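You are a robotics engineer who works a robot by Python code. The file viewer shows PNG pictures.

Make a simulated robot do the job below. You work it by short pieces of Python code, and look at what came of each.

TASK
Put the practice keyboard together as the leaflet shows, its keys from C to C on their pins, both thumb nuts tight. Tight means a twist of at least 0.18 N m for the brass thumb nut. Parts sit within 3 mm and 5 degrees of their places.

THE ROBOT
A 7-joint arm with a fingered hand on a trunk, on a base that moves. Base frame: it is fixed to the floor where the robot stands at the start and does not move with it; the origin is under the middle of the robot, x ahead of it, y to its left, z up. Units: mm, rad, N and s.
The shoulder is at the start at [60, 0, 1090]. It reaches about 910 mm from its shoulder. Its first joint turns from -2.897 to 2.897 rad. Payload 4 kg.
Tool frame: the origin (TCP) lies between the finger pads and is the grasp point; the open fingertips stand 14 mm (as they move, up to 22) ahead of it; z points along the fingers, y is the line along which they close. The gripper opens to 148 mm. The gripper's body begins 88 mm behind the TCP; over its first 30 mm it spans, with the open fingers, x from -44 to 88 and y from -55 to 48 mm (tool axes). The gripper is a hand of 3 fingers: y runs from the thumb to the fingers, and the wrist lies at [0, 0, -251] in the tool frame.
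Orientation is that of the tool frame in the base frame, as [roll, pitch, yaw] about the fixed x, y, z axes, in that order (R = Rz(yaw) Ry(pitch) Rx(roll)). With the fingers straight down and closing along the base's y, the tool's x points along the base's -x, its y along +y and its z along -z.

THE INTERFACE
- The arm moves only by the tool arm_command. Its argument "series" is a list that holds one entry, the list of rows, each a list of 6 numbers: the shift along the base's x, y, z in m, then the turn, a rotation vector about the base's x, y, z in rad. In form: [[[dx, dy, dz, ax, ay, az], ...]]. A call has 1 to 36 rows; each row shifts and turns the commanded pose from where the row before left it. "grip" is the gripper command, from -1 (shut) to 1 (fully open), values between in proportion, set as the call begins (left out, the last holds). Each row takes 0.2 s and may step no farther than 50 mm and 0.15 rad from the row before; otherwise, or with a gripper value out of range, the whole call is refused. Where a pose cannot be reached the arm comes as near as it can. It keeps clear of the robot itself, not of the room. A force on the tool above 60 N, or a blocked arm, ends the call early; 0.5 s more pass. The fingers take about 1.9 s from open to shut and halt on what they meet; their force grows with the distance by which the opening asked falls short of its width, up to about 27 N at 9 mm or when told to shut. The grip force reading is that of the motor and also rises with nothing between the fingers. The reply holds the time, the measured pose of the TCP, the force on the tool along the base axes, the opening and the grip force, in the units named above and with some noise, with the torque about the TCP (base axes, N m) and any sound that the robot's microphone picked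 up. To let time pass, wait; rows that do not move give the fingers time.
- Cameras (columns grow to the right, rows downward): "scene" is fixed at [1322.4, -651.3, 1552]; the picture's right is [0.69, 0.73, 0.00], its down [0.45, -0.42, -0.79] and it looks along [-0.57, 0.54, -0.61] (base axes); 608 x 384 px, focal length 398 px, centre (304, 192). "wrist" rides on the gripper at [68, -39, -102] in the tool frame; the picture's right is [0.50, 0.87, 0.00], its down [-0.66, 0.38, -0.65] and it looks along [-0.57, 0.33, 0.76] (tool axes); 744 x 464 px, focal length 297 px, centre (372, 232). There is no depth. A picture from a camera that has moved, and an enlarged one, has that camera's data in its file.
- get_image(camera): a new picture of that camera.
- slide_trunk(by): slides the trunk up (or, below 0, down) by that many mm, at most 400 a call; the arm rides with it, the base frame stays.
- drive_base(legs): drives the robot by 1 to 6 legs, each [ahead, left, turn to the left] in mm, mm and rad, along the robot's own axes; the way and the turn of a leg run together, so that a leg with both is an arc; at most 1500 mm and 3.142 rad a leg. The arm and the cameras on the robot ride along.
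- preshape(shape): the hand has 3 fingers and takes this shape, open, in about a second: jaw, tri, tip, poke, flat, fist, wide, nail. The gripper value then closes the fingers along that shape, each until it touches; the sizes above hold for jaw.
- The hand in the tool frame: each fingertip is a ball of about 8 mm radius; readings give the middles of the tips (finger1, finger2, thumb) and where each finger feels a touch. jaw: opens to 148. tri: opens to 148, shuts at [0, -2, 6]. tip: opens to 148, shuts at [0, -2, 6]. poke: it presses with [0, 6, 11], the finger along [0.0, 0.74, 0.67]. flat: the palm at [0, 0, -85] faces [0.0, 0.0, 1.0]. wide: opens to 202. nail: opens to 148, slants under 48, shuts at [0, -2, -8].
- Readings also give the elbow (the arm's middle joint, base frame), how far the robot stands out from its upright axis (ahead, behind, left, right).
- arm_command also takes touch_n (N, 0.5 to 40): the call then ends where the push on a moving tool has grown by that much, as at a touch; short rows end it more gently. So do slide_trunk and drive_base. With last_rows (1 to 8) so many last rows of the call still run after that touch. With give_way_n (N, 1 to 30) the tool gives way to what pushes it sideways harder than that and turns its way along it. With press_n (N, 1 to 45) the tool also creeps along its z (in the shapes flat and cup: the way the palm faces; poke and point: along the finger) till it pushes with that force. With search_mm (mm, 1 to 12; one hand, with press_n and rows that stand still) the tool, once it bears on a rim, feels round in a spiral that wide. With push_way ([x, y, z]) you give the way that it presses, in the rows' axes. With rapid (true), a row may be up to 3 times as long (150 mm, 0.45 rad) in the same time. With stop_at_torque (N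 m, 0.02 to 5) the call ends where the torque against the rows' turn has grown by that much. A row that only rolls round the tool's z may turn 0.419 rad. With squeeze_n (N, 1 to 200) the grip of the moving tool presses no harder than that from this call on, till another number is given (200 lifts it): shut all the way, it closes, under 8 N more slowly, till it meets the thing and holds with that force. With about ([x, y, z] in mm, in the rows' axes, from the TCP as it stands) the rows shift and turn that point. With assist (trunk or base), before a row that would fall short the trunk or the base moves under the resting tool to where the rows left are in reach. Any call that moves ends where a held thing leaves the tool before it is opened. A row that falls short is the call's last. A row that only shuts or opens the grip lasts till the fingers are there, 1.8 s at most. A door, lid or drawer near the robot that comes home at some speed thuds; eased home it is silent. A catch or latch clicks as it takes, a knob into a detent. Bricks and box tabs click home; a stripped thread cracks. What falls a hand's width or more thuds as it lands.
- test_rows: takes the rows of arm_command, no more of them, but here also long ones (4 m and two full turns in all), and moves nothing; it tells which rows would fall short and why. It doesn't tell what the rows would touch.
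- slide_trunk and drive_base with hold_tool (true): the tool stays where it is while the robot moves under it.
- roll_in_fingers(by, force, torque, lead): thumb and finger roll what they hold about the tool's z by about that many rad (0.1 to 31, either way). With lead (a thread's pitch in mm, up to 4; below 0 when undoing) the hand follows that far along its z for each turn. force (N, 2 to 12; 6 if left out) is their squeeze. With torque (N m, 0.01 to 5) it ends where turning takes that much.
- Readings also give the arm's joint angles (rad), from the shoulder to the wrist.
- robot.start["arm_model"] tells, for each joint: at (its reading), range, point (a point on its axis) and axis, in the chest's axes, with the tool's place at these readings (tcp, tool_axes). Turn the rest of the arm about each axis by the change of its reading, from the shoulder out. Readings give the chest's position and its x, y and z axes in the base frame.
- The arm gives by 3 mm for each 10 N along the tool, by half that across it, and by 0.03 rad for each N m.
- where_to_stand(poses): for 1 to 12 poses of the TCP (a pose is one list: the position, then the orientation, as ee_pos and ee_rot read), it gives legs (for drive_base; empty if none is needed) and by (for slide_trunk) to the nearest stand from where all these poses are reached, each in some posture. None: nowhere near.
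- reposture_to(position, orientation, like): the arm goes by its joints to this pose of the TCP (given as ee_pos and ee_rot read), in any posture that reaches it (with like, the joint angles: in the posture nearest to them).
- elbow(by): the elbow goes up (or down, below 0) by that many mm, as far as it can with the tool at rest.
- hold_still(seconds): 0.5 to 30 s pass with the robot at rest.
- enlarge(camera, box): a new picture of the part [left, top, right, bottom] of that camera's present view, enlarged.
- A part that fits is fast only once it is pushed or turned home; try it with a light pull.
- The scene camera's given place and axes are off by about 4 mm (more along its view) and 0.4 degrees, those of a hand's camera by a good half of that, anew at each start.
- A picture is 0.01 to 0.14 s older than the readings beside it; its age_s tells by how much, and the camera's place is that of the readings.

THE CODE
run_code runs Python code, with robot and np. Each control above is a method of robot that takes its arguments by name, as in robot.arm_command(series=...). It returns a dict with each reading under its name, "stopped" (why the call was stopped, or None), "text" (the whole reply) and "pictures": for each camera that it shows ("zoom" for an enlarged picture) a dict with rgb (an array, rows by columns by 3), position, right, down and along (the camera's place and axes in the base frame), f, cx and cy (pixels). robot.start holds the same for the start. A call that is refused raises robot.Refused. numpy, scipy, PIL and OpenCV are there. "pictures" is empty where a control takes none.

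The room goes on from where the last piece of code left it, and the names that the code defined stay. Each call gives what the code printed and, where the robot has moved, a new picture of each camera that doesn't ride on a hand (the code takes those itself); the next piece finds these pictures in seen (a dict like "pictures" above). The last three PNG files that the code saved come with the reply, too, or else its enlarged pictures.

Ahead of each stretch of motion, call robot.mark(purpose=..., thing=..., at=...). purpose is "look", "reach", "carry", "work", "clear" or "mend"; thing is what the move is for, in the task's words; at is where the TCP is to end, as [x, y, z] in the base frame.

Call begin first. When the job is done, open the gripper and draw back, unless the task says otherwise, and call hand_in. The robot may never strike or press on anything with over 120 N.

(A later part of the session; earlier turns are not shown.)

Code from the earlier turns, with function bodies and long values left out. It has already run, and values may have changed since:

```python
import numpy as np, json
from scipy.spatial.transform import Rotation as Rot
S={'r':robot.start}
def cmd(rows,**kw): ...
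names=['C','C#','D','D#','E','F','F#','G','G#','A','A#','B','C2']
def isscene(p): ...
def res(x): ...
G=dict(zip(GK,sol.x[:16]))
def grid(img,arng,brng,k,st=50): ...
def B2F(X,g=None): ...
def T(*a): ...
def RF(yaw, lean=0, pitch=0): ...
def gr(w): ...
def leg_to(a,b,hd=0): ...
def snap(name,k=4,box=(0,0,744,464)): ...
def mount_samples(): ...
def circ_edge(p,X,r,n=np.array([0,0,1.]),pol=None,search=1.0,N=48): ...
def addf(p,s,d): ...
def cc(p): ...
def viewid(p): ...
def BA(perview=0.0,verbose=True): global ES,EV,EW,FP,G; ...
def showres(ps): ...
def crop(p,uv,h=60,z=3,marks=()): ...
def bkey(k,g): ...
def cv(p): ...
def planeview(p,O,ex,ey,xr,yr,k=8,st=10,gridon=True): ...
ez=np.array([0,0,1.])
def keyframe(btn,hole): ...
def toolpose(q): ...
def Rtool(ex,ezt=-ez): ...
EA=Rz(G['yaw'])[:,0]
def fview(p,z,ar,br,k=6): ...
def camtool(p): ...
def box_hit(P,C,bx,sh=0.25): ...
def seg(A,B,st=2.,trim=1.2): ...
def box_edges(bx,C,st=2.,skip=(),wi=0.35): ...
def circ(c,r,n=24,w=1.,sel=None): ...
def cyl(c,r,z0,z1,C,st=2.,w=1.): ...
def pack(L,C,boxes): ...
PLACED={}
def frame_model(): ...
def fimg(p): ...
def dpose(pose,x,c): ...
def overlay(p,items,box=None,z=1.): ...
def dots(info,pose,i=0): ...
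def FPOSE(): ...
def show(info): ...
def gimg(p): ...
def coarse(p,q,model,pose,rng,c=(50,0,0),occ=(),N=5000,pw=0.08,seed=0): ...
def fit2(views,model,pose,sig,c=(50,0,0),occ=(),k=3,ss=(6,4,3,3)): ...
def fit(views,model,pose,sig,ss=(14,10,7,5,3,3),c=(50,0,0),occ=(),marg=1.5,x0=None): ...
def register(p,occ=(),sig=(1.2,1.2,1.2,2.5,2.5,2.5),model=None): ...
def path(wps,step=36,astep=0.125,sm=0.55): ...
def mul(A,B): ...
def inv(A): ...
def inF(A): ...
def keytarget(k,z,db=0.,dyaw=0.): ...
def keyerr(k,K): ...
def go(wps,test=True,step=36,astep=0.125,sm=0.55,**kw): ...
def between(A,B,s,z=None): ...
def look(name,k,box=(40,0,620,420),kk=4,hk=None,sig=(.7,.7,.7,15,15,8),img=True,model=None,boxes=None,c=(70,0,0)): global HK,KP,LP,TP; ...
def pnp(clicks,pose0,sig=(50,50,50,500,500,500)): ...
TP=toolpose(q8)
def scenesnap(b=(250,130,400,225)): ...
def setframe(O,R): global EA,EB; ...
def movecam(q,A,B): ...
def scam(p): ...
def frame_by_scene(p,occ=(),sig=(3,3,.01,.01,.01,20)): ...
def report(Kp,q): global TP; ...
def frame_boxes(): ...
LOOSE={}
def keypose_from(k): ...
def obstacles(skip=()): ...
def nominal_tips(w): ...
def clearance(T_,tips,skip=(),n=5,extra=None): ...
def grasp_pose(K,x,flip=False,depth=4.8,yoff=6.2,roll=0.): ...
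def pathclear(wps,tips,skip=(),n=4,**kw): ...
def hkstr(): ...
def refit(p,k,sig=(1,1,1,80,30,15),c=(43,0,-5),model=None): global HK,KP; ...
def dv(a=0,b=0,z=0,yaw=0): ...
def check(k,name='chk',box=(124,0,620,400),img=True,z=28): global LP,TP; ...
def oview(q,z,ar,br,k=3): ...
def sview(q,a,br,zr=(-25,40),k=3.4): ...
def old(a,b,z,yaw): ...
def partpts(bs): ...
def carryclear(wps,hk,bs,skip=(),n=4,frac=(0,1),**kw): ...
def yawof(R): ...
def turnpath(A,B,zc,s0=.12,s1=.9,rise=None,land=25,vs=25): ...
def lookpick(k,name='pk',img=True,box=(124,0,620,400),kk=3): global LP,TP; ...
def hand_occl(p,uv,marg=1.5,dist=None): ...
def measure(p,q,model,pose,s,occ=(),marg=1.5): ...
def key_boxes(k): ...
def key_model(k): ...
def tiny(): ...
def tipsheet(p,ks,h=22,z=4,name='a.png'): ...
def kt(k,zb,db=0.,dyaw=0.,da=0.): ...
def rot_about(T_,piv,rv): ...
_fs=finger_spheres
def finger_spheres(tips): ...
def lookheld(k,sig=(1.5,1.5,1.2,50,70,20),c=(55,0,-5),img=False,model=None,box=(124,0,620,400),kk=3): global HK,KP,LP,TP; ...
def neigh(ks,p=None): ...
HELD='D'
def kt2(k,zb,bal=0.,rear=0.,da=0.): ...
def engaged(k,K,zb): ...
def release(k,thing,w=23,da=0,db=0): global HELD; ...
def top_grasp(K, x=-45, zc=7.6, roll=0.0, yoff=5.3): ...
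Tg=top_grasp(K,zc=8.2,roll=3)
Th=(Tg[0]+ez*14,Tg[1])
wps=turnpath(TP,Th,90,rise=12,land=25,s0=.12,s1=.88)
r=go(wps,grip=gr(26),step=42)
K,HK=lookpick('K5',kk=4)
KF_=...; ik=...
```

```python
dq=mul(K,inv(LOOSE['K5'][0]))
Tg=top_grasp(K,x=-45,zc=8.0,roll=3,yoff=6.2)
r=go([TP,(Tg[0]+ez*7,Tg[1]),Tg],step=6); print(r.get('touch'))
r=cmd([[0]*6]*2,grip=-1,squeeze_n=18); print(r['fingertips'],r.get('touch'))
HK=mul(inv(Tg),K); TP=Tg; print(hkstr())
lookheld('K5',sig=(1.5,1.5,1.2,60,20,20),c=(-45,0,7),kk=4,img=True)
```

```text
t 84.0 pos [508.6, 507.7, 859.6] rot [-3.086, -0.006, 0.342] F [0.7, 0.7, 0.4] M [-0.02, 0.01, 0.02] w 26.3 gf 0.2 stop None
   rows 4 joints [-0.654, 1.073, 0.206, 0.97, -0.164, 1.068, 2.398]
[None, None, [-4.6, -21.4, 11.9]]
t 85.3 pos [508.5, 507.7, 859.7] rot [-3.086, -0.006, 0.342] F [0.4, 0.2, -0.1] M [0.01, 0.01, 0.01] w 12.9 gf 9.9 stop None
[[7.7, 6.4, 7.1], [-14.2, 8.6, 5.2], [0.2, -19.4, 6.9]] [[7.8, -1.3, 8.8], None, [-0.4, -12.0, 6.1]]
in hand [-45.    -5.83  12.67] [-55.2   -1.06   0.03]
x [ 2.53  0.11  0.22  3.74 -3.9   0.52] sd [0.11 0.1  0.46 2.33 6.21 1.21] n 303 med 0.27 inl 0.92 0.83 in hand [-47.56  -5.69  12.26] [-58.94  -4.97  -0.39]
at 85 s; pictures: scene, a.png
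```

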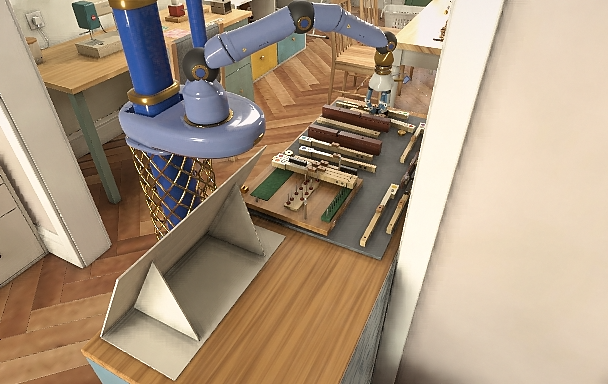

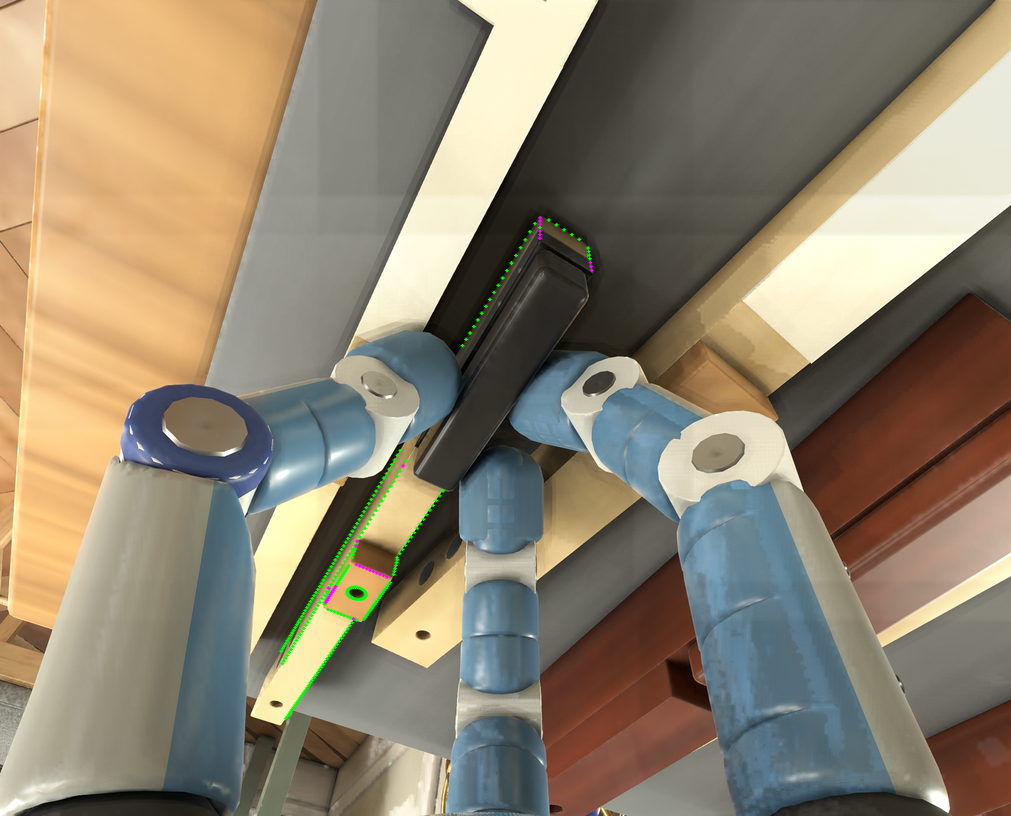

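```python
def hand_occl(p,uv,marg=1.5,dist=None):
    q=camtool(p); sp=_fs(p['r']['fingertips'])
    d=np.array(q['along'])+np.outer((uv[:,0]-p['cx'])/p['f'],q['right'])+np.outer((uv[:,1]-p['cy'])/p['f'],q['down']); yn=(uv[:,1]-p['cy'])/p['f']
    d/=np.linalg.norm(d,axis=1)[:,None]; c=sp[:,:3]-q['position']; t=d@c.T; h2=(sp[:,3]+marg-1.)**2-((c**2).sum(1)[None]-t**2)
    m=(h2>0)&(t>0)
    if dist is not None: m&=(t-np.sqrt(np.maximum(h2,0))<dist[:,None]+1)
    return m.any(1)|(yn>0.55)
LOOSE['F']=(mul(dq,LOOSE['F'][0]),key_boxes('F')); LOOSE['F']=(old(14.8-2,588.4-.5,-2.6,180),key_boxes('F'))
del LOOSE['K5']
robot.mark(purpose='carry',thing='black key for D sharp',at=list(kt('D#',20)[0]))
r=cmd([[0]*6]*2+path([TP,(TP[0]+ez*38,TP[1])],step=10)); print(r['fingertips'],r.get('touch'))
HK=dpose(HK,[0,0,0,60,100,0],(-47,0,7))
lookheld('K5',sig=(1.5,1.5,1.5,70,70,30),c=(-47,0,7),kk=4,img=True); print(inF(KP))
```

```text
t 87.1 pos [509.6, 507.9, 897.2] rot [-3.085, -0.006, 0.343] F [0.5, -0.6, -0.2] M [0.03, -0.06, 0.03] w 12.6 gf 18.0 stop None
[[3.0, 5.2, 3.7], [-7.2, 5.0, 2.7], [0.8, -15.8, 4.8]] [None, None, [0.1, -10.8, 4.6]]
x [  0.75   0.95   1.   -90.18 -19.49 -49.2 ] sd [0.12 0.06 0.18 2.48 1.14 0.49] n 357 med 0.41 inl 0.82 0.79 in hand [-47.63  -7.03  15.15] [-26.42  78.18  42.45]
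(array([-16.26, 568.25,  32.76]), array([-129.93,  -48.36, 3104.37]))
at 87 s; pictures: scene, a.png
```

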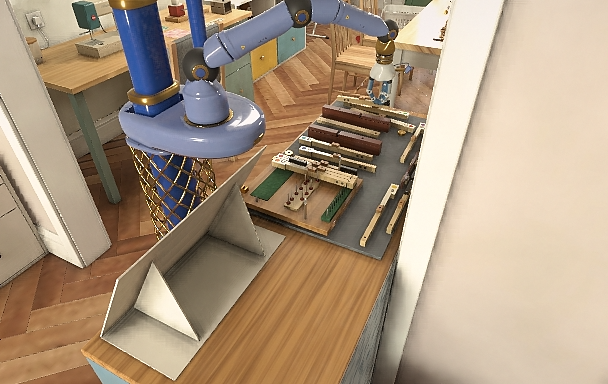

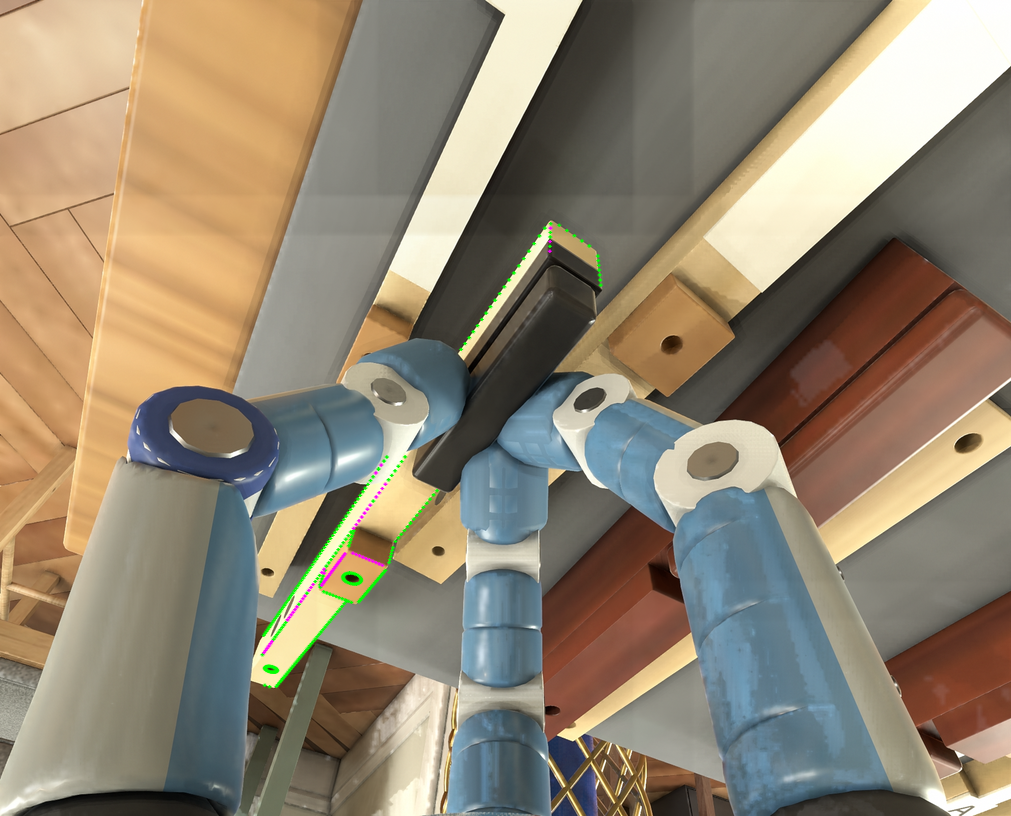

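```python
HELD='D#'
Tg=kt2('D#',52,-.3,0)
wps=turnpath(TP,Tg,128,s0=.1,s1=.9,land=20,rise=40)
print(pathclear(wps,r['fingertips']),carryclear(wps,HK,key_boxes('D#')))
r=go(wps,astep=.14); print(r['fingertips'],r.get('touch'))
look('h','D#',sig=(1.2,1.2,1.2,30,30,25),c=(-47,0,7),box=(124,0,620,400)); print(hkstr())
```

```text
[('key C#/f1', 31.1), ('F/th', 37.0), ('C2/f1', 38.3), ('key D/f1', 40.7)] [('pin D#', 22.9), ('pin D', 23.5), ('pin E', 24.0), ('key D', 27.4)]
t 93.0 pos [599.1, -1.6, 933.4] rot [-3.112, 0.083, -2.758] F [-0.1, -0.3, -0.3] M [-0.01, 0.02, 0.01] w 12.5 gf 17.9 stop None
   rows 27 joints [0.908, 0.347, 0.808, 2.196, -0.438, 0.66, -1.408]
[[3.0, 5.2, 3.7], [-7.2, 5.0, 2.7], [0.8, -15.8, 4.8]] [None, None, [0.3, -10.8, 4.6]]
part  x [  0.04  -0.03  -0.07   2.15  82.06 -17.13] sd [0.12 0.08 0.19 2.78 1.14 0.5 ] n 356 med 0.50 inl 0.78 0.72
frame x [ 0.41  0.27  1.15  0.22  0.46 -0.68] sd [0.23 0.31 0.28 1.4  1.39 0.73] n 380 med 0.71 inl 0.85 0.76
bal [-3.15 -1.2  47.11] rear [-3.44 -2.09 40.15] front b,z [-0.12 55.48] rot [ 0.61 77.48 -9.89]
in hand [-46.6   -7.7   19.01] [-29.64 160.41  58.58]
at 93 s; pictures: scene, a.png
```

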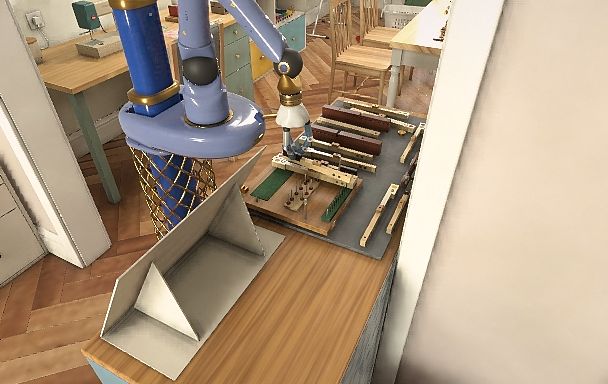

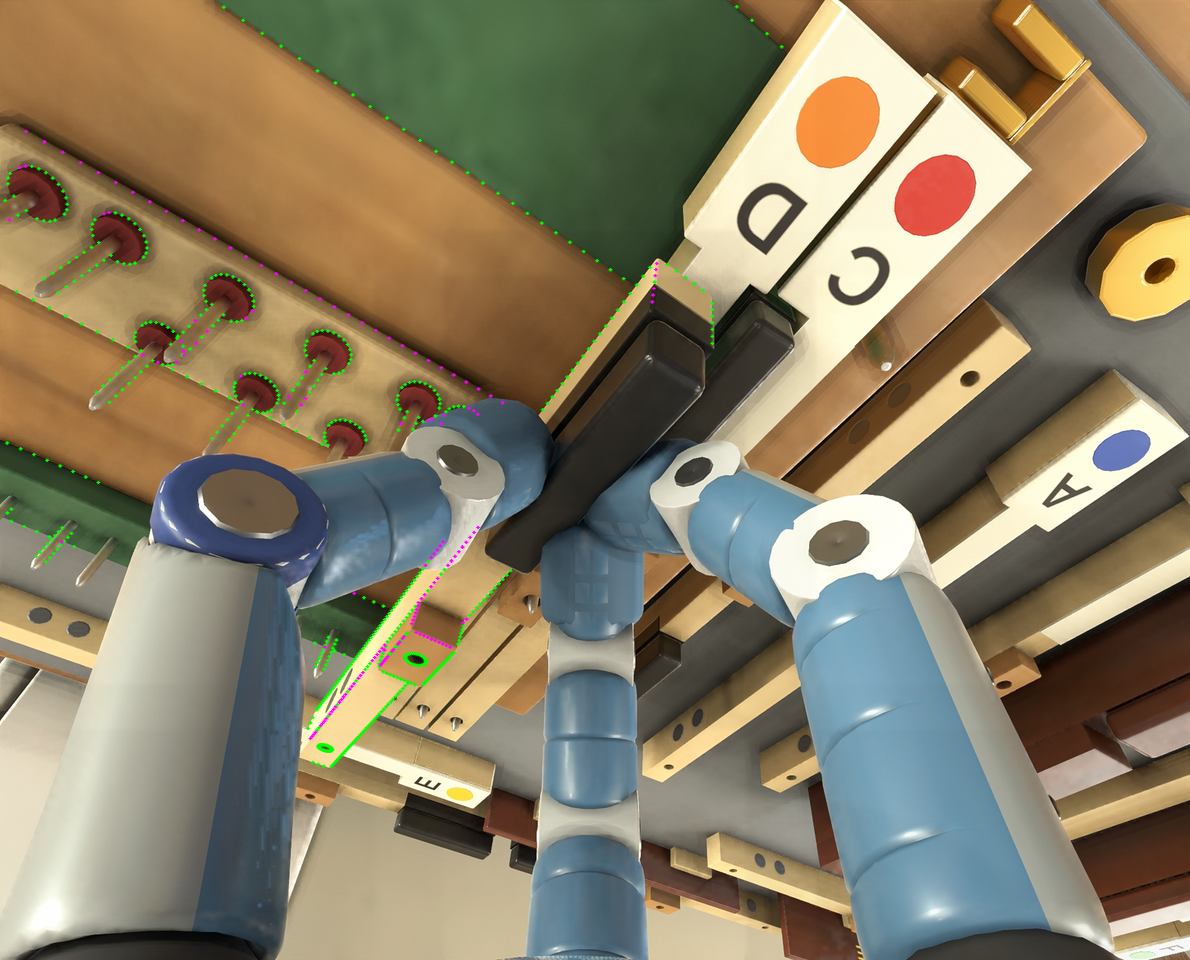

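```python
T1=kt2('D#',48,-.3,0); T2=kt2('D#',44.5,-.3,0)
print(clearance(kt2('D#',20,-.3,0),r['fingertips']),clearance(kt2('D#',20,-.3,0),nominal_tips(21)))
r=go([TP,T1,T2],step=5,astep=.04); print(r['fingertips'],r.get('touch'))
look('h','D#',sig=(.7,.7,.7,15,25,15),c=(-47,0,7),box=(124,0,620,400),img=False); print(hkstr()); tiny()
```

```text
[('key C#/f1', 5.5), ('key D/f1', 8.3), ('key C/f1', 22.7), ('key D/f2', 23.0), ('key C/f2', 28.5)] [('key C#/f1', 1.2), ('key D/f1', 3.8), ('key D/f2', 15.1), ('key C/f1', 17.6), ('key C/f2', 22.1)]
t 94.2 pos [600.0, -1.3, 925.1] rot [-3.11, 0.16, -2.745] F [0.5, -1.4, -0.4] M [-0.01, 0.04, -0.01] w 12.5 gf 17.9 stop None
   rows 4 joints [0.93, 0.325, 0.801, 2.269, -0.459, 0.524, -1.412]
[[3.0, 5.2, 3.7], [-7.2, 5.0, 2.7], [0.8, -15.8, 4.8]] [None, None, [0.3, -11.8, 5.5]]
part  x [-0.01  0.01 -0.    0.23  3.49 -0.65] sd [0.14 0.09 0.18 2.76 1.11 0.51] n 355 med 0.51 inl 0.78 0.74
frame x [-0.07  0.71  0.3   0.56  1.18  0.6 ] sd [0.18 0.28 0.28 1.3  1.25 0.71] n 378 med 0.58 inl 0.82 0.75
bal [-0.7  -0.7  43.81] rear [-0.72 -0.48 43.55] front b,z [-0.96 44.11] rot [5.5  2.84 2.54]
in hand [-46.54  -7.71  19.16] [-29.91 163.9   59.2 ]
at 94 s; pictures: scene, t.png
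```

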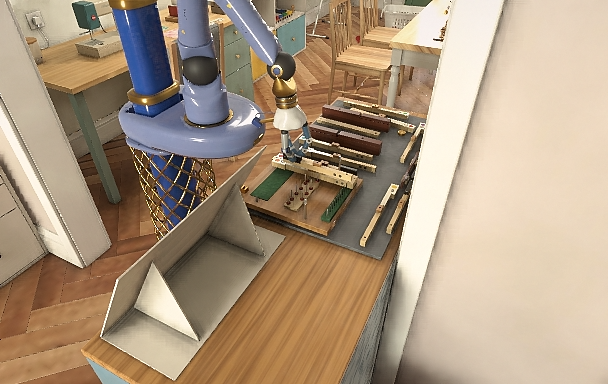

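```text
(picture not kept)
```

```python
r=go([TP,kt2('D#',42,-.3,-.1,.3),kt2('D#',21,-.3,-.1,.3)],step=5,touch_n=5); print(r['fingertips'],r.get('touch'))
look('h','D#',sig=(.7,.7,.7,15,30,15),c=(-47,0,7),box=(124,0,620,400),img=False); print(hkstr()); tiny()
print(clearance(TP,nominal_tips(21)))
if engaged('D#',KP,27): release('D#','black key for D sharp',w=21)
```

```text
t 95.7 pos [601.4, -0.5, 899.6] rot [-3.105, 0.16, -2.744] F [1.0, 0.2, -1.1] M [-0.02, 0.03, -0.01] w 12.5 gf 18.0 stop None
   rows 6 joints [0.831, 0.379, 0.705, 2.285, -0.569, 0.457, -1.304]
[[3.0, 5.2, 3.7], [-7.2, 5.0, 2.7], [0.8, -15.8, 4.8]] [None, None, [-0.6, -11.3, 5.2]]
part  x [-0.07 -0.06  0.08  1.4   8.29  0.41] sd [0.14 0.09 0.18 2.84 1.12 0.5 ] n 343 med 0.48 inl 0.78 0.71
frame x [-0.3   1.02  1.36  0.04  0.15  0.42] sd [0.16 0.28 0.28 1.49 1.3  0.74] n 258 med 0.67 inl 0.86 0.76
bal [ 0.43  0.42 18.82] rear [ 0.4   0.72 17.79] front b,z [ 0.05 20.06] rot [ 0.33 11.42  3.67]
in hand [-46.36  -7.72  19.45] [-31.6  172.14  58.79]
[('key C#/f1', 0.3), ('key D/f1', 3.4), ('key D/f2', 14.2), ('key C/f1', 16.9), ('key C/f2', 20.9)]
t 97.5 pos [601.7, -0.1, 925.3] rot [-3.104, 0.162, -2.745] F [-0.3, 0.5, -0.5] M [-0.03, 0.03, -0.01] w 21.7 gf 0.1 stop None
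frame x [1.47 1.07 1.39 0.9  0.15 0.56] sd [0.22 0.3  0.33 1.41 1.53 0.75] n 366 med 0.64 inl 0.81
key x [ 0.09  0.34 -0.33  1.97 -1.7   6.64] sd [0.17 0.06 0.16 3.22 1.56 0.58] n 247 med 0.36 inl 0.75 0.64
D# bal [0.12 0.21 9.63] rear [0.12 0.81 9.79] front b,z [-0.51  9.45] rot [ 1.97 -1.7   6.64]
at 98 s; pictures: scene, t.png, a.png
```

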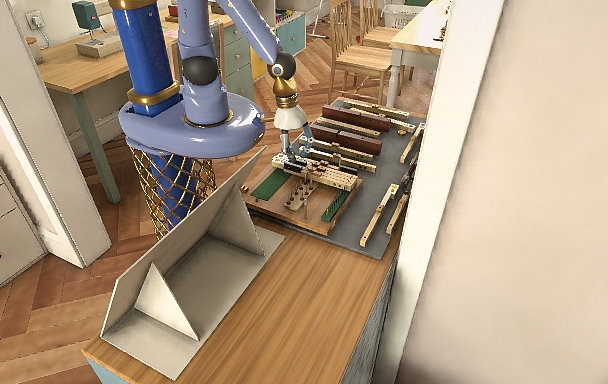

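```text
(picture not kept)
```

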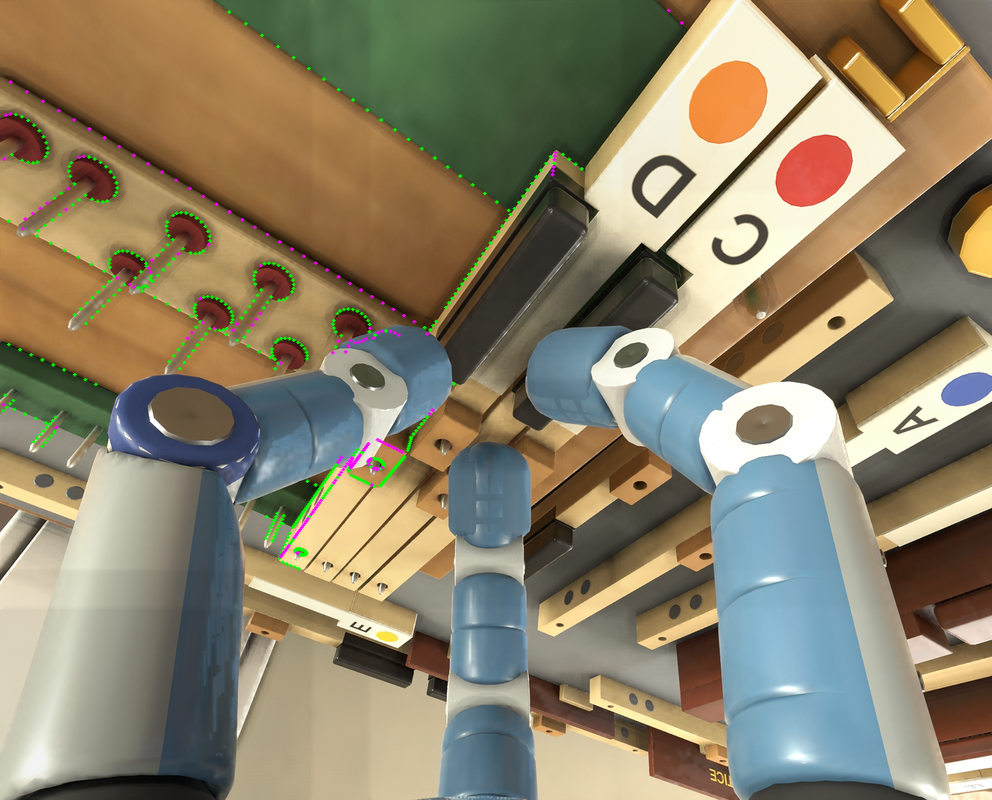

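```python
Tg=grasp_pose(LOOSE['E'][0],58,flip=True,depth=6,roll=7,yoff=6.2)
K=LOOSE['E'][0]; print([(K[1].T@(Tg[0]+Tg[1]@t-K[0])).round(1) for t in nominal_tips(31)])
wps=turnpath(TP,Tg,92,rise=14,land=40,s0=.15,s1=.85)
print(yawof(TP[1]),yawof(Tg[1]),pathclear(wps,nominal_tips(31)))
hk=mul(inv(Tg),K)
for z in(27,25): print(z,clearance(mul(keytarget('E',z+18),inv(hk)),[[6,6,3],[-6,6,3],[0,-17,6]],n=3),clearance(mul(keytarget('E',z+18),inv(hk)),nominal_tips(23),n=3))
robot.mark(purpose='reach',thing='E key',at=list(Tg[0]))
r=go(wps,grip=gr(31),step=42); print(Tg[0])
K,HK=lookpick('E')
```

```text
[array([37.6, 17.9, -4.3]), array([78.4, 17.9, -4.3]), array([ 58. , -17.1,  -8.6])]
3.72510972147229 -89.14814609611176 [('mat/th', 1.3), ('E/th', 2.5), ('K2/f1', 10.7), ('E/f1', 13.0)]
27 [('key D#/f1', 6.9), ('key D/f2', 9.8), ('pin D#/f1', 11.3)] [('key D#/f1', -2.4), ('pin D#/f1', 3.8), ('key D/f1', 5.6)]
25 [('key D#/f1', 4.9), ('key D/f2', 8.2), ('pin D#/f1', 10.0)] [('key D#/f1', -3.3), ('pin D#/f1', 2.8), ('key D/f1', 3.8)]
t 101.6 pos [895.4, 5.6, 848.8] rot [3.018, -0.004, 1.921] F [-0.8, 0.3, 0.2] M [0.01, 0.0, 0.0] w 32.0 gf 0.1 stop None
   rows 18 joints [0.379, 1.211, 0.311, 0.747, -0.283, 1.094, -0.175]
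[895.99   5.85 847.76]
x [-0.3  -1.43  0.02  8.64 -2.94 -0.96] sd [0.06 0.1  0.2  2.67 2.09 0.99] n 349 med 0.52 inl 0.93 0.85 key in tool [58.25 -6.28 -0.08] [116.66  -6.27   4.1 ]
at 102 s; pictures: scene, a.png
```

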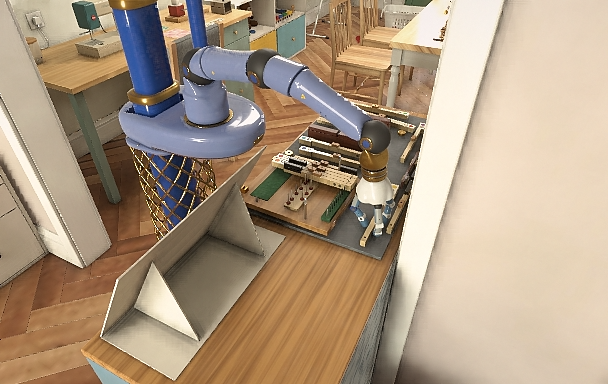

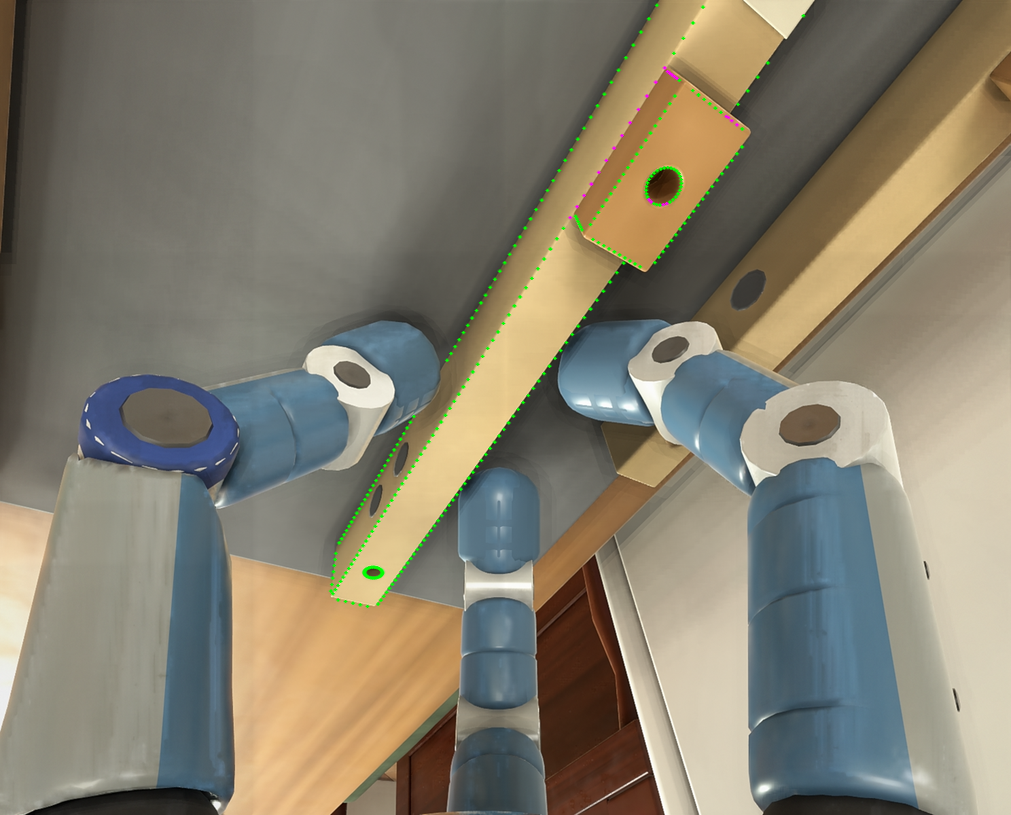

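```python
def pick_carry(k,src,thing,xg,zc=-5,roll=70,pitch=-65,sq=16,hz=55,Z=122,rise=70,bal=-.3,rear=0,img=True,s0=.1,**kw):
    global HK,HELD
    r=cmd([[0]*6]*2,grip=-1,squeeze_n=sq); print(r['fingertips'])
    LOOSE.pop(src,None); HELD=k
    HK=dpose(HK,[0,0,0,roll,pitch,0],(xg,0,zc)); g=HK[0]+HK[1]@[xg,0,zc]; HK=(HK[0]+[0,-5.3-g[1],-.7],HK[1])
    Tg=kt2(k,hz,bal,rear); wps=turnpath(TP,Tg,Z,s0=s0,s1=.9,land=18,rise=rise,**kw)
    print(yawof(TP[1]),yawof(Tg[1]),pathclear(wps,r['fingertips'],n=3),carryclear(wps,HK,key_boxes(k),n=3))
    robot.mark(purpose='carry',thing=thing,at=list(kt2(k,26)[0]))
    rows=[[0]*6]+path(wps,38,.14)
    t=robot.test_rows(series=[rows[:36]])['text']
    if 'every row' not in t: raise RuntimeError(t)
    r=cmd(rows[:36]); 
    if len(rows)>36: r=cmd(rows[36:])
    print(r['fingertips'],r['joint angles'])
    look('h',k,sig=(1.5,1.5,1.5,45,45,35),c=(xg,0,zc),box=(124,0,620,400),img=img); print(hkstr())
    if not img: tiny()
pick_carry('E','E','E key',58,bal=-.2,rear=0)
```

```text
t 102.9 pos [895.5, 5.6, 849.1] rot [3.018, -0.004, 1.921] F [0.3, 0.0, 0.3] M [0.02, 0.01, 0.04] w 15.0 gf 0.1 stop None
[[15.3, 9.0, 7.1], [-10.3, 6.8, 7.1], [0.0, -20.5, 7.3]]
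-88.94552283059687 0.2004555412581116 [('mat/th', 4.6), ('K2/f1', 14.2), ('pin D#/f1', 21.6)] [('stud', 25.3), ('pin E', 26.9), ('pin F', 27.5)]
t 106.9 pos [708.2, 20.9, 922.8] rot [3.099, -0.071, -2.808] F [0.2, 0.1, -0.4] M [-0.01, 0.0, 0.0] w 13.7 gf 15.8 stop None
[[7.8, 5.1, 2.8], [-3.1, 6.3, 4.9], [-0.1, -17.5, 5.9]] [0.661, 0.731, 0.67, 1.602, -0.457, 1.054, -1.417]
part  x [ -1.65  -1.06   0.36 105.43  17.58  53.68] sd [0.06 0.06 0.17 1.98 2.31 0.65] n 309 med 0.43 inl 0.76 0.7
frame x [-1.32  1.29  0.85  1.03  1.19 -0.35] sd [0.3  0.32 0.26 1.84 1.81 0.53] n 259 med 0.77 inl 0.80 0.7
bal [-0.66 -2.68 55.7 ] rear [-0.83  3.49 54.29] front b,z [-9.66 57.3 ] rot [99.07 14.94 53.12]
in hand [59.98 -9.84  1.66] [-56.73 -52.36 -56.87]
at 107 s; pictures: scene, a.png
```

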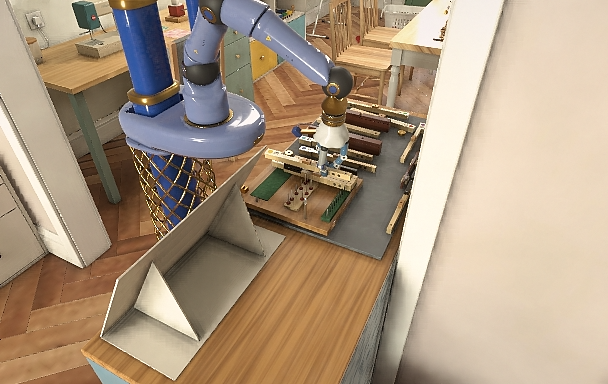

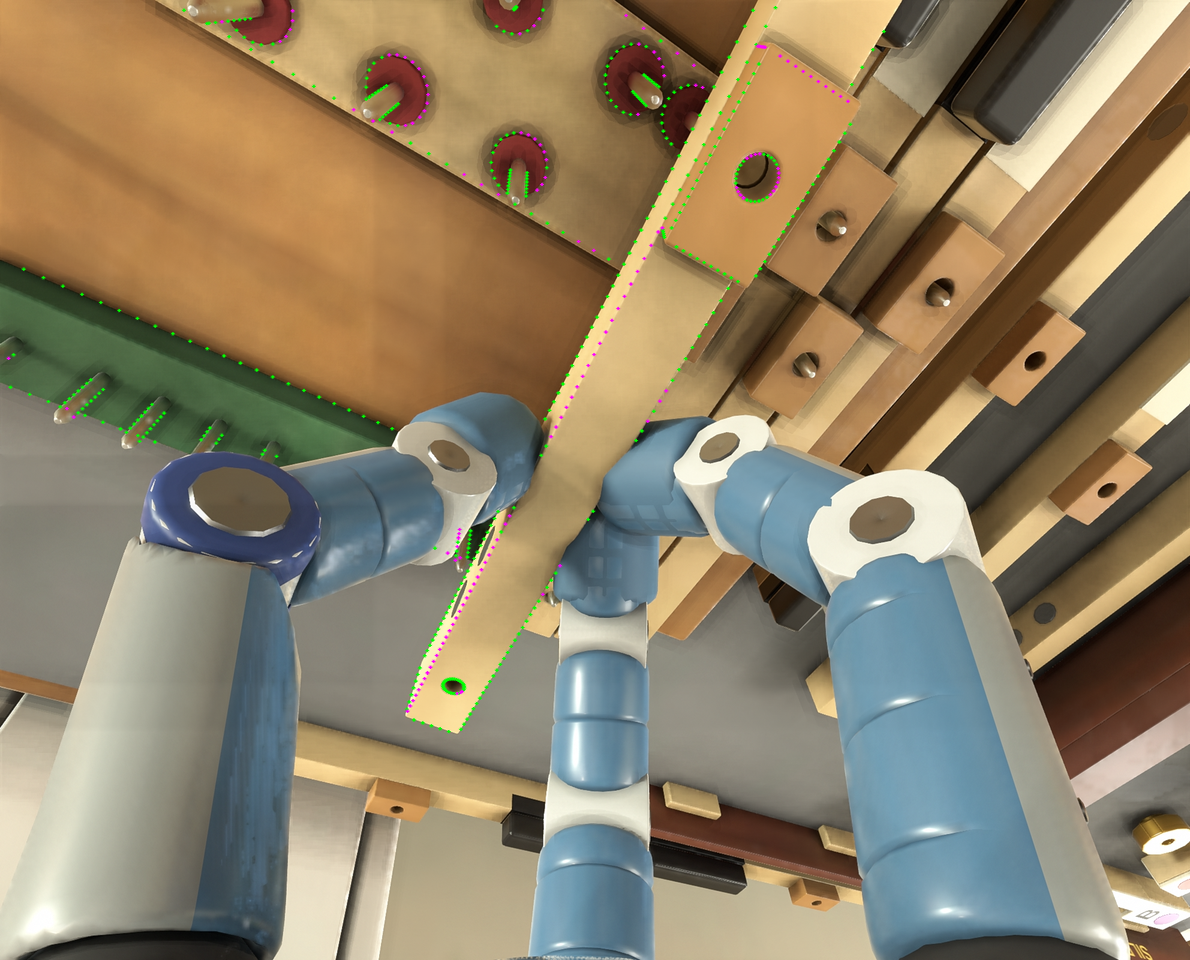

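```python
def errs(k,K):
    O,R=mul(inv(FPOSE()),K); xb=25 if '#' in k else 0
    return O+R@[xb,0,-18]-[xb,bkey(k,G),0],O+R@[115,0,-18]-[115,bkey(k,G),0],Rot.from_matrix(R).as_rotvec()*1000
def insert(k,thing,xg,zc=-5,bal=-.2,rear=0.,da=0.,zb=26.3,w=23,rda=0.,rel=True,z1=44.5):
    b,rr,rot=errs(k,KP); c=(xg,0,zc)
    for it in range(3):
        b,rr,rot=errs(k,KP)
        if max(np.hypot(b[0]-da,b[1]-bal),np.hypot(rr[0]-da,rr[1]-rear))<1.6 and np.abs(rot[:2]).max()<25: break
        r=go([TP,kt2(k,max(z1,b[2]-5),bal,rear,da),kt2(k,z1,bal,rear,da)],step=5,astep=.04)
        look('h',k,sig=(.7,.7,.7,15,20,15),c=c,box=(124,0,620,400),img=False); print(hkstr())
    r=go([TP,kt2(k,42.3,bal,rear,da),kt2(k,zb,bal,rear,da)],step=5,touch_n=5); print(r['fingertips'])
    look('h',k,sig=(.7,.7,.7,15,25,15),c=c,box=(124,0,620,400),img=False); print(hkstr()); tiny()
    print(clearance((TP[0]+EA*rda,TP[1]),nominal_tips(w),n=3))
    if engaged(k,KP,zb) and rel: release(k,thing,w=w,da=rda)
    else: print('NOT RELEASED')
print(clearance(kt2('E',26.3),S['r']['fingertips']))
insert('E','E key',60,bal=-.3,rear=-.1,rda=2)
```

```text
[('key D#/f2', 0.8), ('key D/f2', 4.9), ('key D#/f1', 5.9), ('pin D#/f1', 10.8), ('key C#/f1', 14.5)]
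t 108.5 pos [708.7, 22.4, 911.3] rot [-3.087, -0.054, -2.866] F [0.1, -0.5, -0.4] M [0.02, -0.01, 0.02] w 13.8 gf 16.6 stop None
   rows 6 joints [0.581, 0.716, 0.606, 1.639, -0.525, 1.007, -1.281]
part  x [  0.17   0.09   0.17  -8.56   3.06 -18.64] sd [0.07 0.04 0.17 2.05 2.21 0.58] n 319 med 0.45 inl 0.77 0.77
frame x [-0.11  0.06  0.24 -0.02  0.48  1.29] sd [0.26 0.31 0.26 1.9  1.69 0.57] n 260 med 0.96 inl 0.72 0.67
bal [-0.31  0.43 44.73] rear [-0.3  -1.5  44.16] front b,z [ 2.61 45.38] rot [ -2.23   5.01 -16.62]
in hand [59.89 -8.6   1.23] [-48.57 -49.01 -38.1 ]
t 109.8 pos [707.8, 22.2, 891.3] rot [-3.093, -0.047, -2.852] F [-0.1, 0.0, -0.8] M [0.0, -0.01, -0.02] w 13.8 gf 15.6 stop None
   rows 5 joints [0.578, 0.74, 0.593, 1.662, -0.545, 0.956, -1.279]
[[8.1, 6.0, 2.6], [-3.1, 6.3, 4.9], [-0.1, -17.5, 5.9]]
part  x [ 0.08  0.06 -0.07 -2.79  1.09  1.08] sd [0.07 0.04 0.17 2.07 2.26 0.59] n 311 med 0.37 inl 0.79 0.75
frame x [-0.35  1.18  0.14 -0.24  0.83 -0.84] sd [0.21 0.26 0.24 1.8  1.56 0.63] n 236 med 0.81 inl 0.73 0.68
bal [-0.31 -0.19 25.69] rear [-0.3  -0.57 25.83] front b,z [ 0.24 25.52] rot [-1.13 -1.36 -3.17]
in hand [59.8  -8.59  1.23] [-45.73 -48.   -39.14]
[('key D#/f2', -1.6), ('key D#/f1', -1.2), ('key D/f2', 1.5)]
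t 111.1 pos [709.7, 25.2, 915.7] rot [-3.092, -0.045, -2.853] F [-0.1, 0.5, -0.7] M [0.0, 0.02, -0.02] w 21.3 gf 0.1 stop None
frame x [-0.93  0.35  0.06  0.14  0.7  -0.68] sd [0.28 0.32 0.28 1.92 1.75 0.57] n 249 med 0.70 inl 0.74
key x [ 0.5   0.12  0.71  5.25  2.87 -2.95] sd [0.06 0.06 0.31 2.47 3.8  0.72] n 302 med 0.38 inl 0.66 0.71
E bal [ 0.45  0.36 10.86] rear [ 0.45  0.02 10.53] front b,z [ 0.74 11.23] rot [ 5.25  2.87 -2.95]
at 111 s; pictures: scene, t.png, a.png
```

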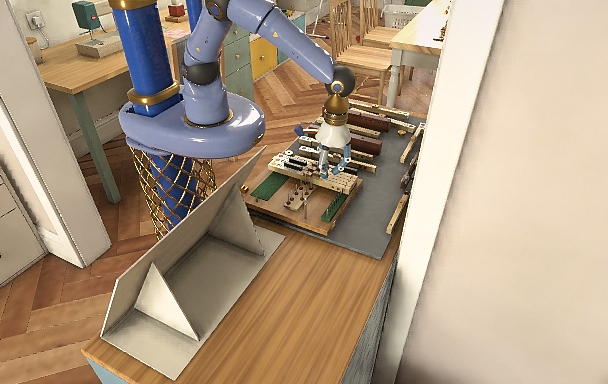

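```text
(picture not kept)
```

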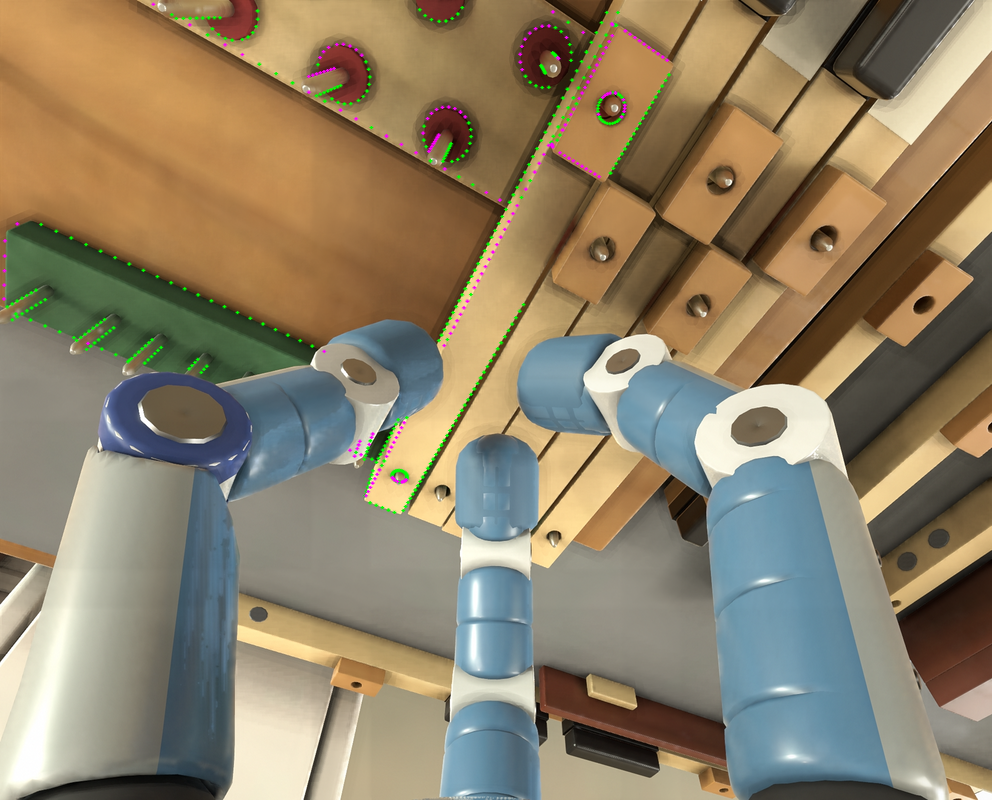

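```python
def reach(src,thing,xg,flip,w=31,roll=0,depth=5.3,Z=92,img=False,yoff=6.0,run=True,**kw):
    global HK
    K=LOOSE[src][0]; Tg=grasp_pose(K,xg,flip=flip,depth=depth,roll=roll,yoff=yoff)
    wps=turnpath(TP,Tg,Z,rise=14,land=42,s0=.13,s1=.87)
    cl=pathclear(wps,nominal_tips(w)); print(yawof(TP[1]),yawof(Tg[1]),cl)
    if not run or cl[0][1]<0: return False
    robot.mark(purpose='reach',thing=thing,at=list(Tg[0]))
    r=go(wps,grip=gr(w),step=42,astep=.14); print(r.get('touch'))
    K,HK=lookpick(src,img=img)
    if not img: tiny()
    return True
def pick_carry(k,src,thing,xg,zc=-5,pitch=-60,sq=16,hz=54,Z=120,rise=70,bal=-.3,rear=0,img=True,s0=.1,roll=-65,**kw):
    global HK,HELD
    r=cmd([[0]*6]*4,grip=-1,squeeze_n=sq); print(r['fingertips'])
    LOOSE.pop(src,None); HELD=k
    g=HK[0]+HK[1]@[xg,0,zc]; Rb=np.diag([1,-1,-1.] if HK[1][0,0]>0 else [-1,1,-1.])
    R=Rot.from_rotvec([roll/1000,0,0]).as_matrix()@Rb@Rot.from_rotvec([0,pitch/1000,0]).as_matrix()
    HK=(np.array([g[0],-5.5,g[2]-.7])-R@[xg,0,zc],R)
    Tg=kt2(k,hz,bal,rear); wps=turnpath(TP,Tg,Z,s0=s0,s1=.9,land=18,rise=rise,**kw)
    print(yawof(TP[1]),yawof(Tg[1]),pathclear(wps,r['fingertips'],n=3),carryclear(wps,HK,key_boxes(k),n=3))
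    robot.mark(purpose='carry',thing=thing,at=list(kt2(k,26)[0]))
    r=go(wps,step=38,astep=.14); print(r['fingertips'])
    look('h',k,sig=(1.5,1.5,1.5,45,45,40),c=(xg,0,zc),box=(124,0,620,400),img=img); print(hkstr())
    if not img: tiny()
if reach('F','F key',55,False):
    if abs(HK[0][1]+6)<2.6 and abs(abs(HK[0][0])-55)<4: pick_carry('F','F','F key',abs(HK[0][0]),bal=-.2)
```

```text
-2.500172875193334 0.7867950485414422 [('F/th', 3.2), ('mat/f2', 4.1), ('stud/f2', 7.4), ('C2/th', 8.7)]
t 115.3 pos [422.2, 515.5, 848.7] rot [-3.135, -0.003, -2.791] F [-0.9, 0.3, 0.1] M [-0.01, 0.03, 0.0] w 31.0 gf 0.1 stop None
   rows 19 joints [-0.606, 1.105, 0.607, 1.089, -0.602, 1.119, -0.375]
None
x [-1.1  -0.39  1.24 -5.42  0.01  1.53] sd [0.04 0.04 0.1  2.28 1.04 0.43] n 505 med 0.42 inl 0.96 0.91 key in tool [-57.19  -6.2    0.58] [-9.8  -2.99  4.59]
t 117.0 pos [422.3, 515.5, 848.6] rot [-3.135, -0.003, -2.791] F [-0.2, 0.6, -0.2] M [0.0, 0.02, 0.03] w 16.3 gf 16.1 stop None
[[4.4, 6.4, 3.5], [-6.5, 6.0, 1.5], [-0.8, -16.7, 5.3]]
1.136922972887109 -179.9003551660642 [('mat/th', 10.9), ('C2/th', 16.6), ('pin F#/f2', 29.5)] [('pin F', 24.9), ('pin E', 25.2), ('pin F#', 26.1)]
t 123.1 pos [714.7, -4.8, 919.4] rot [-3.077, 0.059, 0.335] F [-0.3, -0.2, -0.6] M [-0.01, 0.0, -0.02] w 16.5 gf 16.0 stop None
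   rows 28 joints [0.244, 0.637, -0.03, 1.595, 0.079, 0.983, 1.269]
[[4.6, 5.6, 2.8], [-5.6, 5.7, 1.4], [-0.8, -16.7, 5.3]]
part  x [ -1.15   0.39   0.91  -2.83 -18.52 -21.86] sd [0.04 0.03 0.09 1.84 0.81 0.32] n 475 med 0.48 inl 0.80 0.81
frame x [-0.32  0.78  0.87 -0.37 -0.67  0.79] sd [0.19 0.3  0.32 1.8  1.19 0.59] n 306 med 0.47 inl 0.91 0.74
bal [-0.75  0.48 51.05] rear [-0.79 -2.   53.34] front b,z [ 3.28 48.46] rot [ -4.66 -19.82 -21.61]
in hand [-58.61  -7.23   3.82] [-67.13  79.2   19.38]
at 123 s; pictures: scene, t.png, a.png
```

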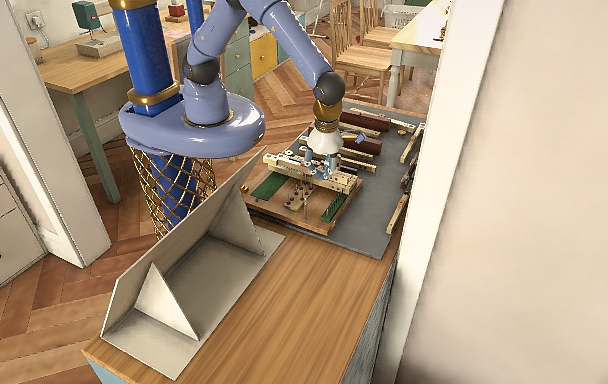

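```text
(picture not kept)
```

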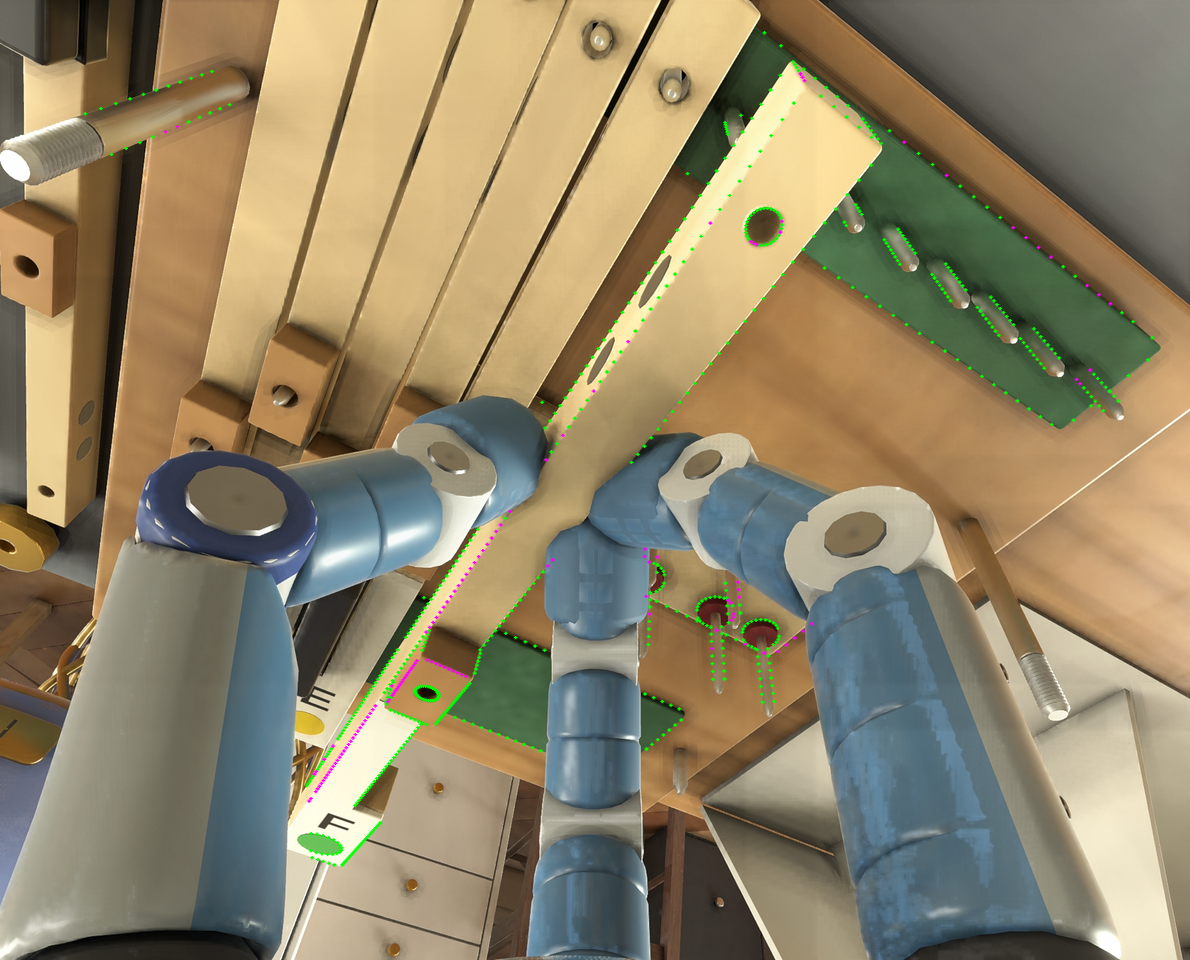

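```python
print(clearance(kt2('F',26.3),S['r']['fingertips']))
insert('F','F key',58,bal=-.1,rear=0,rda=0,w=22)
```

```text
[('key E/th', 2.8), ('key D#/th', 7.3), ('pin F#/f2', 11.4), ('pin G#/f2', 17.8), ('key D/th', 18.3)]
t 124.0 pos [715.0, -1.4, 913.4] rot [-3.077, 0.083, 0.356] F [0.7, -0.5, -1.3] M [0.02, -0.01, 0.02] w 16.5 gf 16.0 stop None
   rows 3 joints [0.239, 0.665, -0.03, 1.571, 0.068, 1.004, 1.262]
part  x [ 0.01  0.01  0.   -0.47 -0.48  0.87] sd [0.04 0.03 0.09 1.84 0.79 0.32] n 467 med 0.48 inl 0.83 0.81
frame x [-0.12  0.87  1.88 -0.4   0.99  0.39] sd [0.17 0.29 0.32 1.76 1.12 0.66] n 320 med 0.52 inl 0.93 0.72
bal [-0.28  0.65 46.65] rear [-0.26  0.67 46.35] front b,z [ 0.62 47.  ] rot [-3.71  2.76  0.37]
in hand [-58.61  -7.2    3.85] [-67.65  79.64  18.51]
t 125.5 pos [715.0, -2.4, 893.9] rot [-3.067, 0.076, 0.354] F [0.8, -1.0, -0.8] M [-0.01, 0.02, 0.01] w 16.5 gf 16.1 stop None
   rows 6 joints [0.246, 0.698, -0.024, 1.581, 0.082, 0.96, 1.246]
[[4.6, 5.6, 2.8], [-5.6, 5.7, 1.4], [-0.8, -16.7, 5.3]]
part  x [-0.05 -0.06  0.03 -4.67 -2.99  0.11] sd [0.04 0.03 0.09 2.07 0.8  0.33] n 458 med 0.67 inl 0.80 0.73
frame x [ 0.14  0.66  0.94  0.08 -0.65  0.14] sd [0.14 0.23 0.26 1.57 1.03 0.6 ] n 367 med 0.60 inl 0.93 0.76
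bal [ 0.25  0.69 26.11] rear [ 0.26  0.7  26.55] front b,z [ 0.68 25.62] rot [ 2.17 -3.68  0.27]
in hand [-58.66  -7.15   3.99] [-72.35  82.58  18.49]
[('key E/th', 2.3), ('pin F#/f2', 4.3), ('key D#/th', 4.9)]
t 127.2 pos [714.6, -3.1, 917.4] rot [-3.065, 0.076, 0.355] F [-0.6, -0.5, 0.2] M [0.04, 0.01, 0.01] w 20.4 gf 0.1 stop None
frame x [-1.53  0.9   1.06  0.1  -0.34 -0.88] sd [0.17 0.26 0.27 1.56 1.12 0.56] n 429 med 0.57 inl 0.91
key x [ 0.37 -0.05  0.34 -2.94 -1.12  7.45] sd [0.04 0.04 0.13 5.51 0.97 0.4 ] n 332 med 0.40 inl 0.91 0.83
F bal [ 0.39 -0.48 10.29] rear [ 0.39  0.38 10.41] front b,z [-1.44 10.14] rot [-2.94 -1.12  7.45]
at 127 s; pictures: scene, t.png, a.png
```

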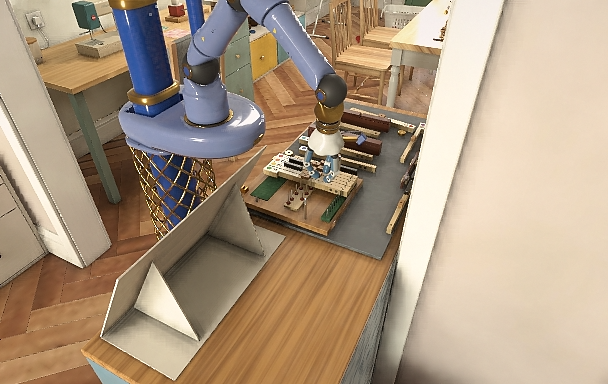

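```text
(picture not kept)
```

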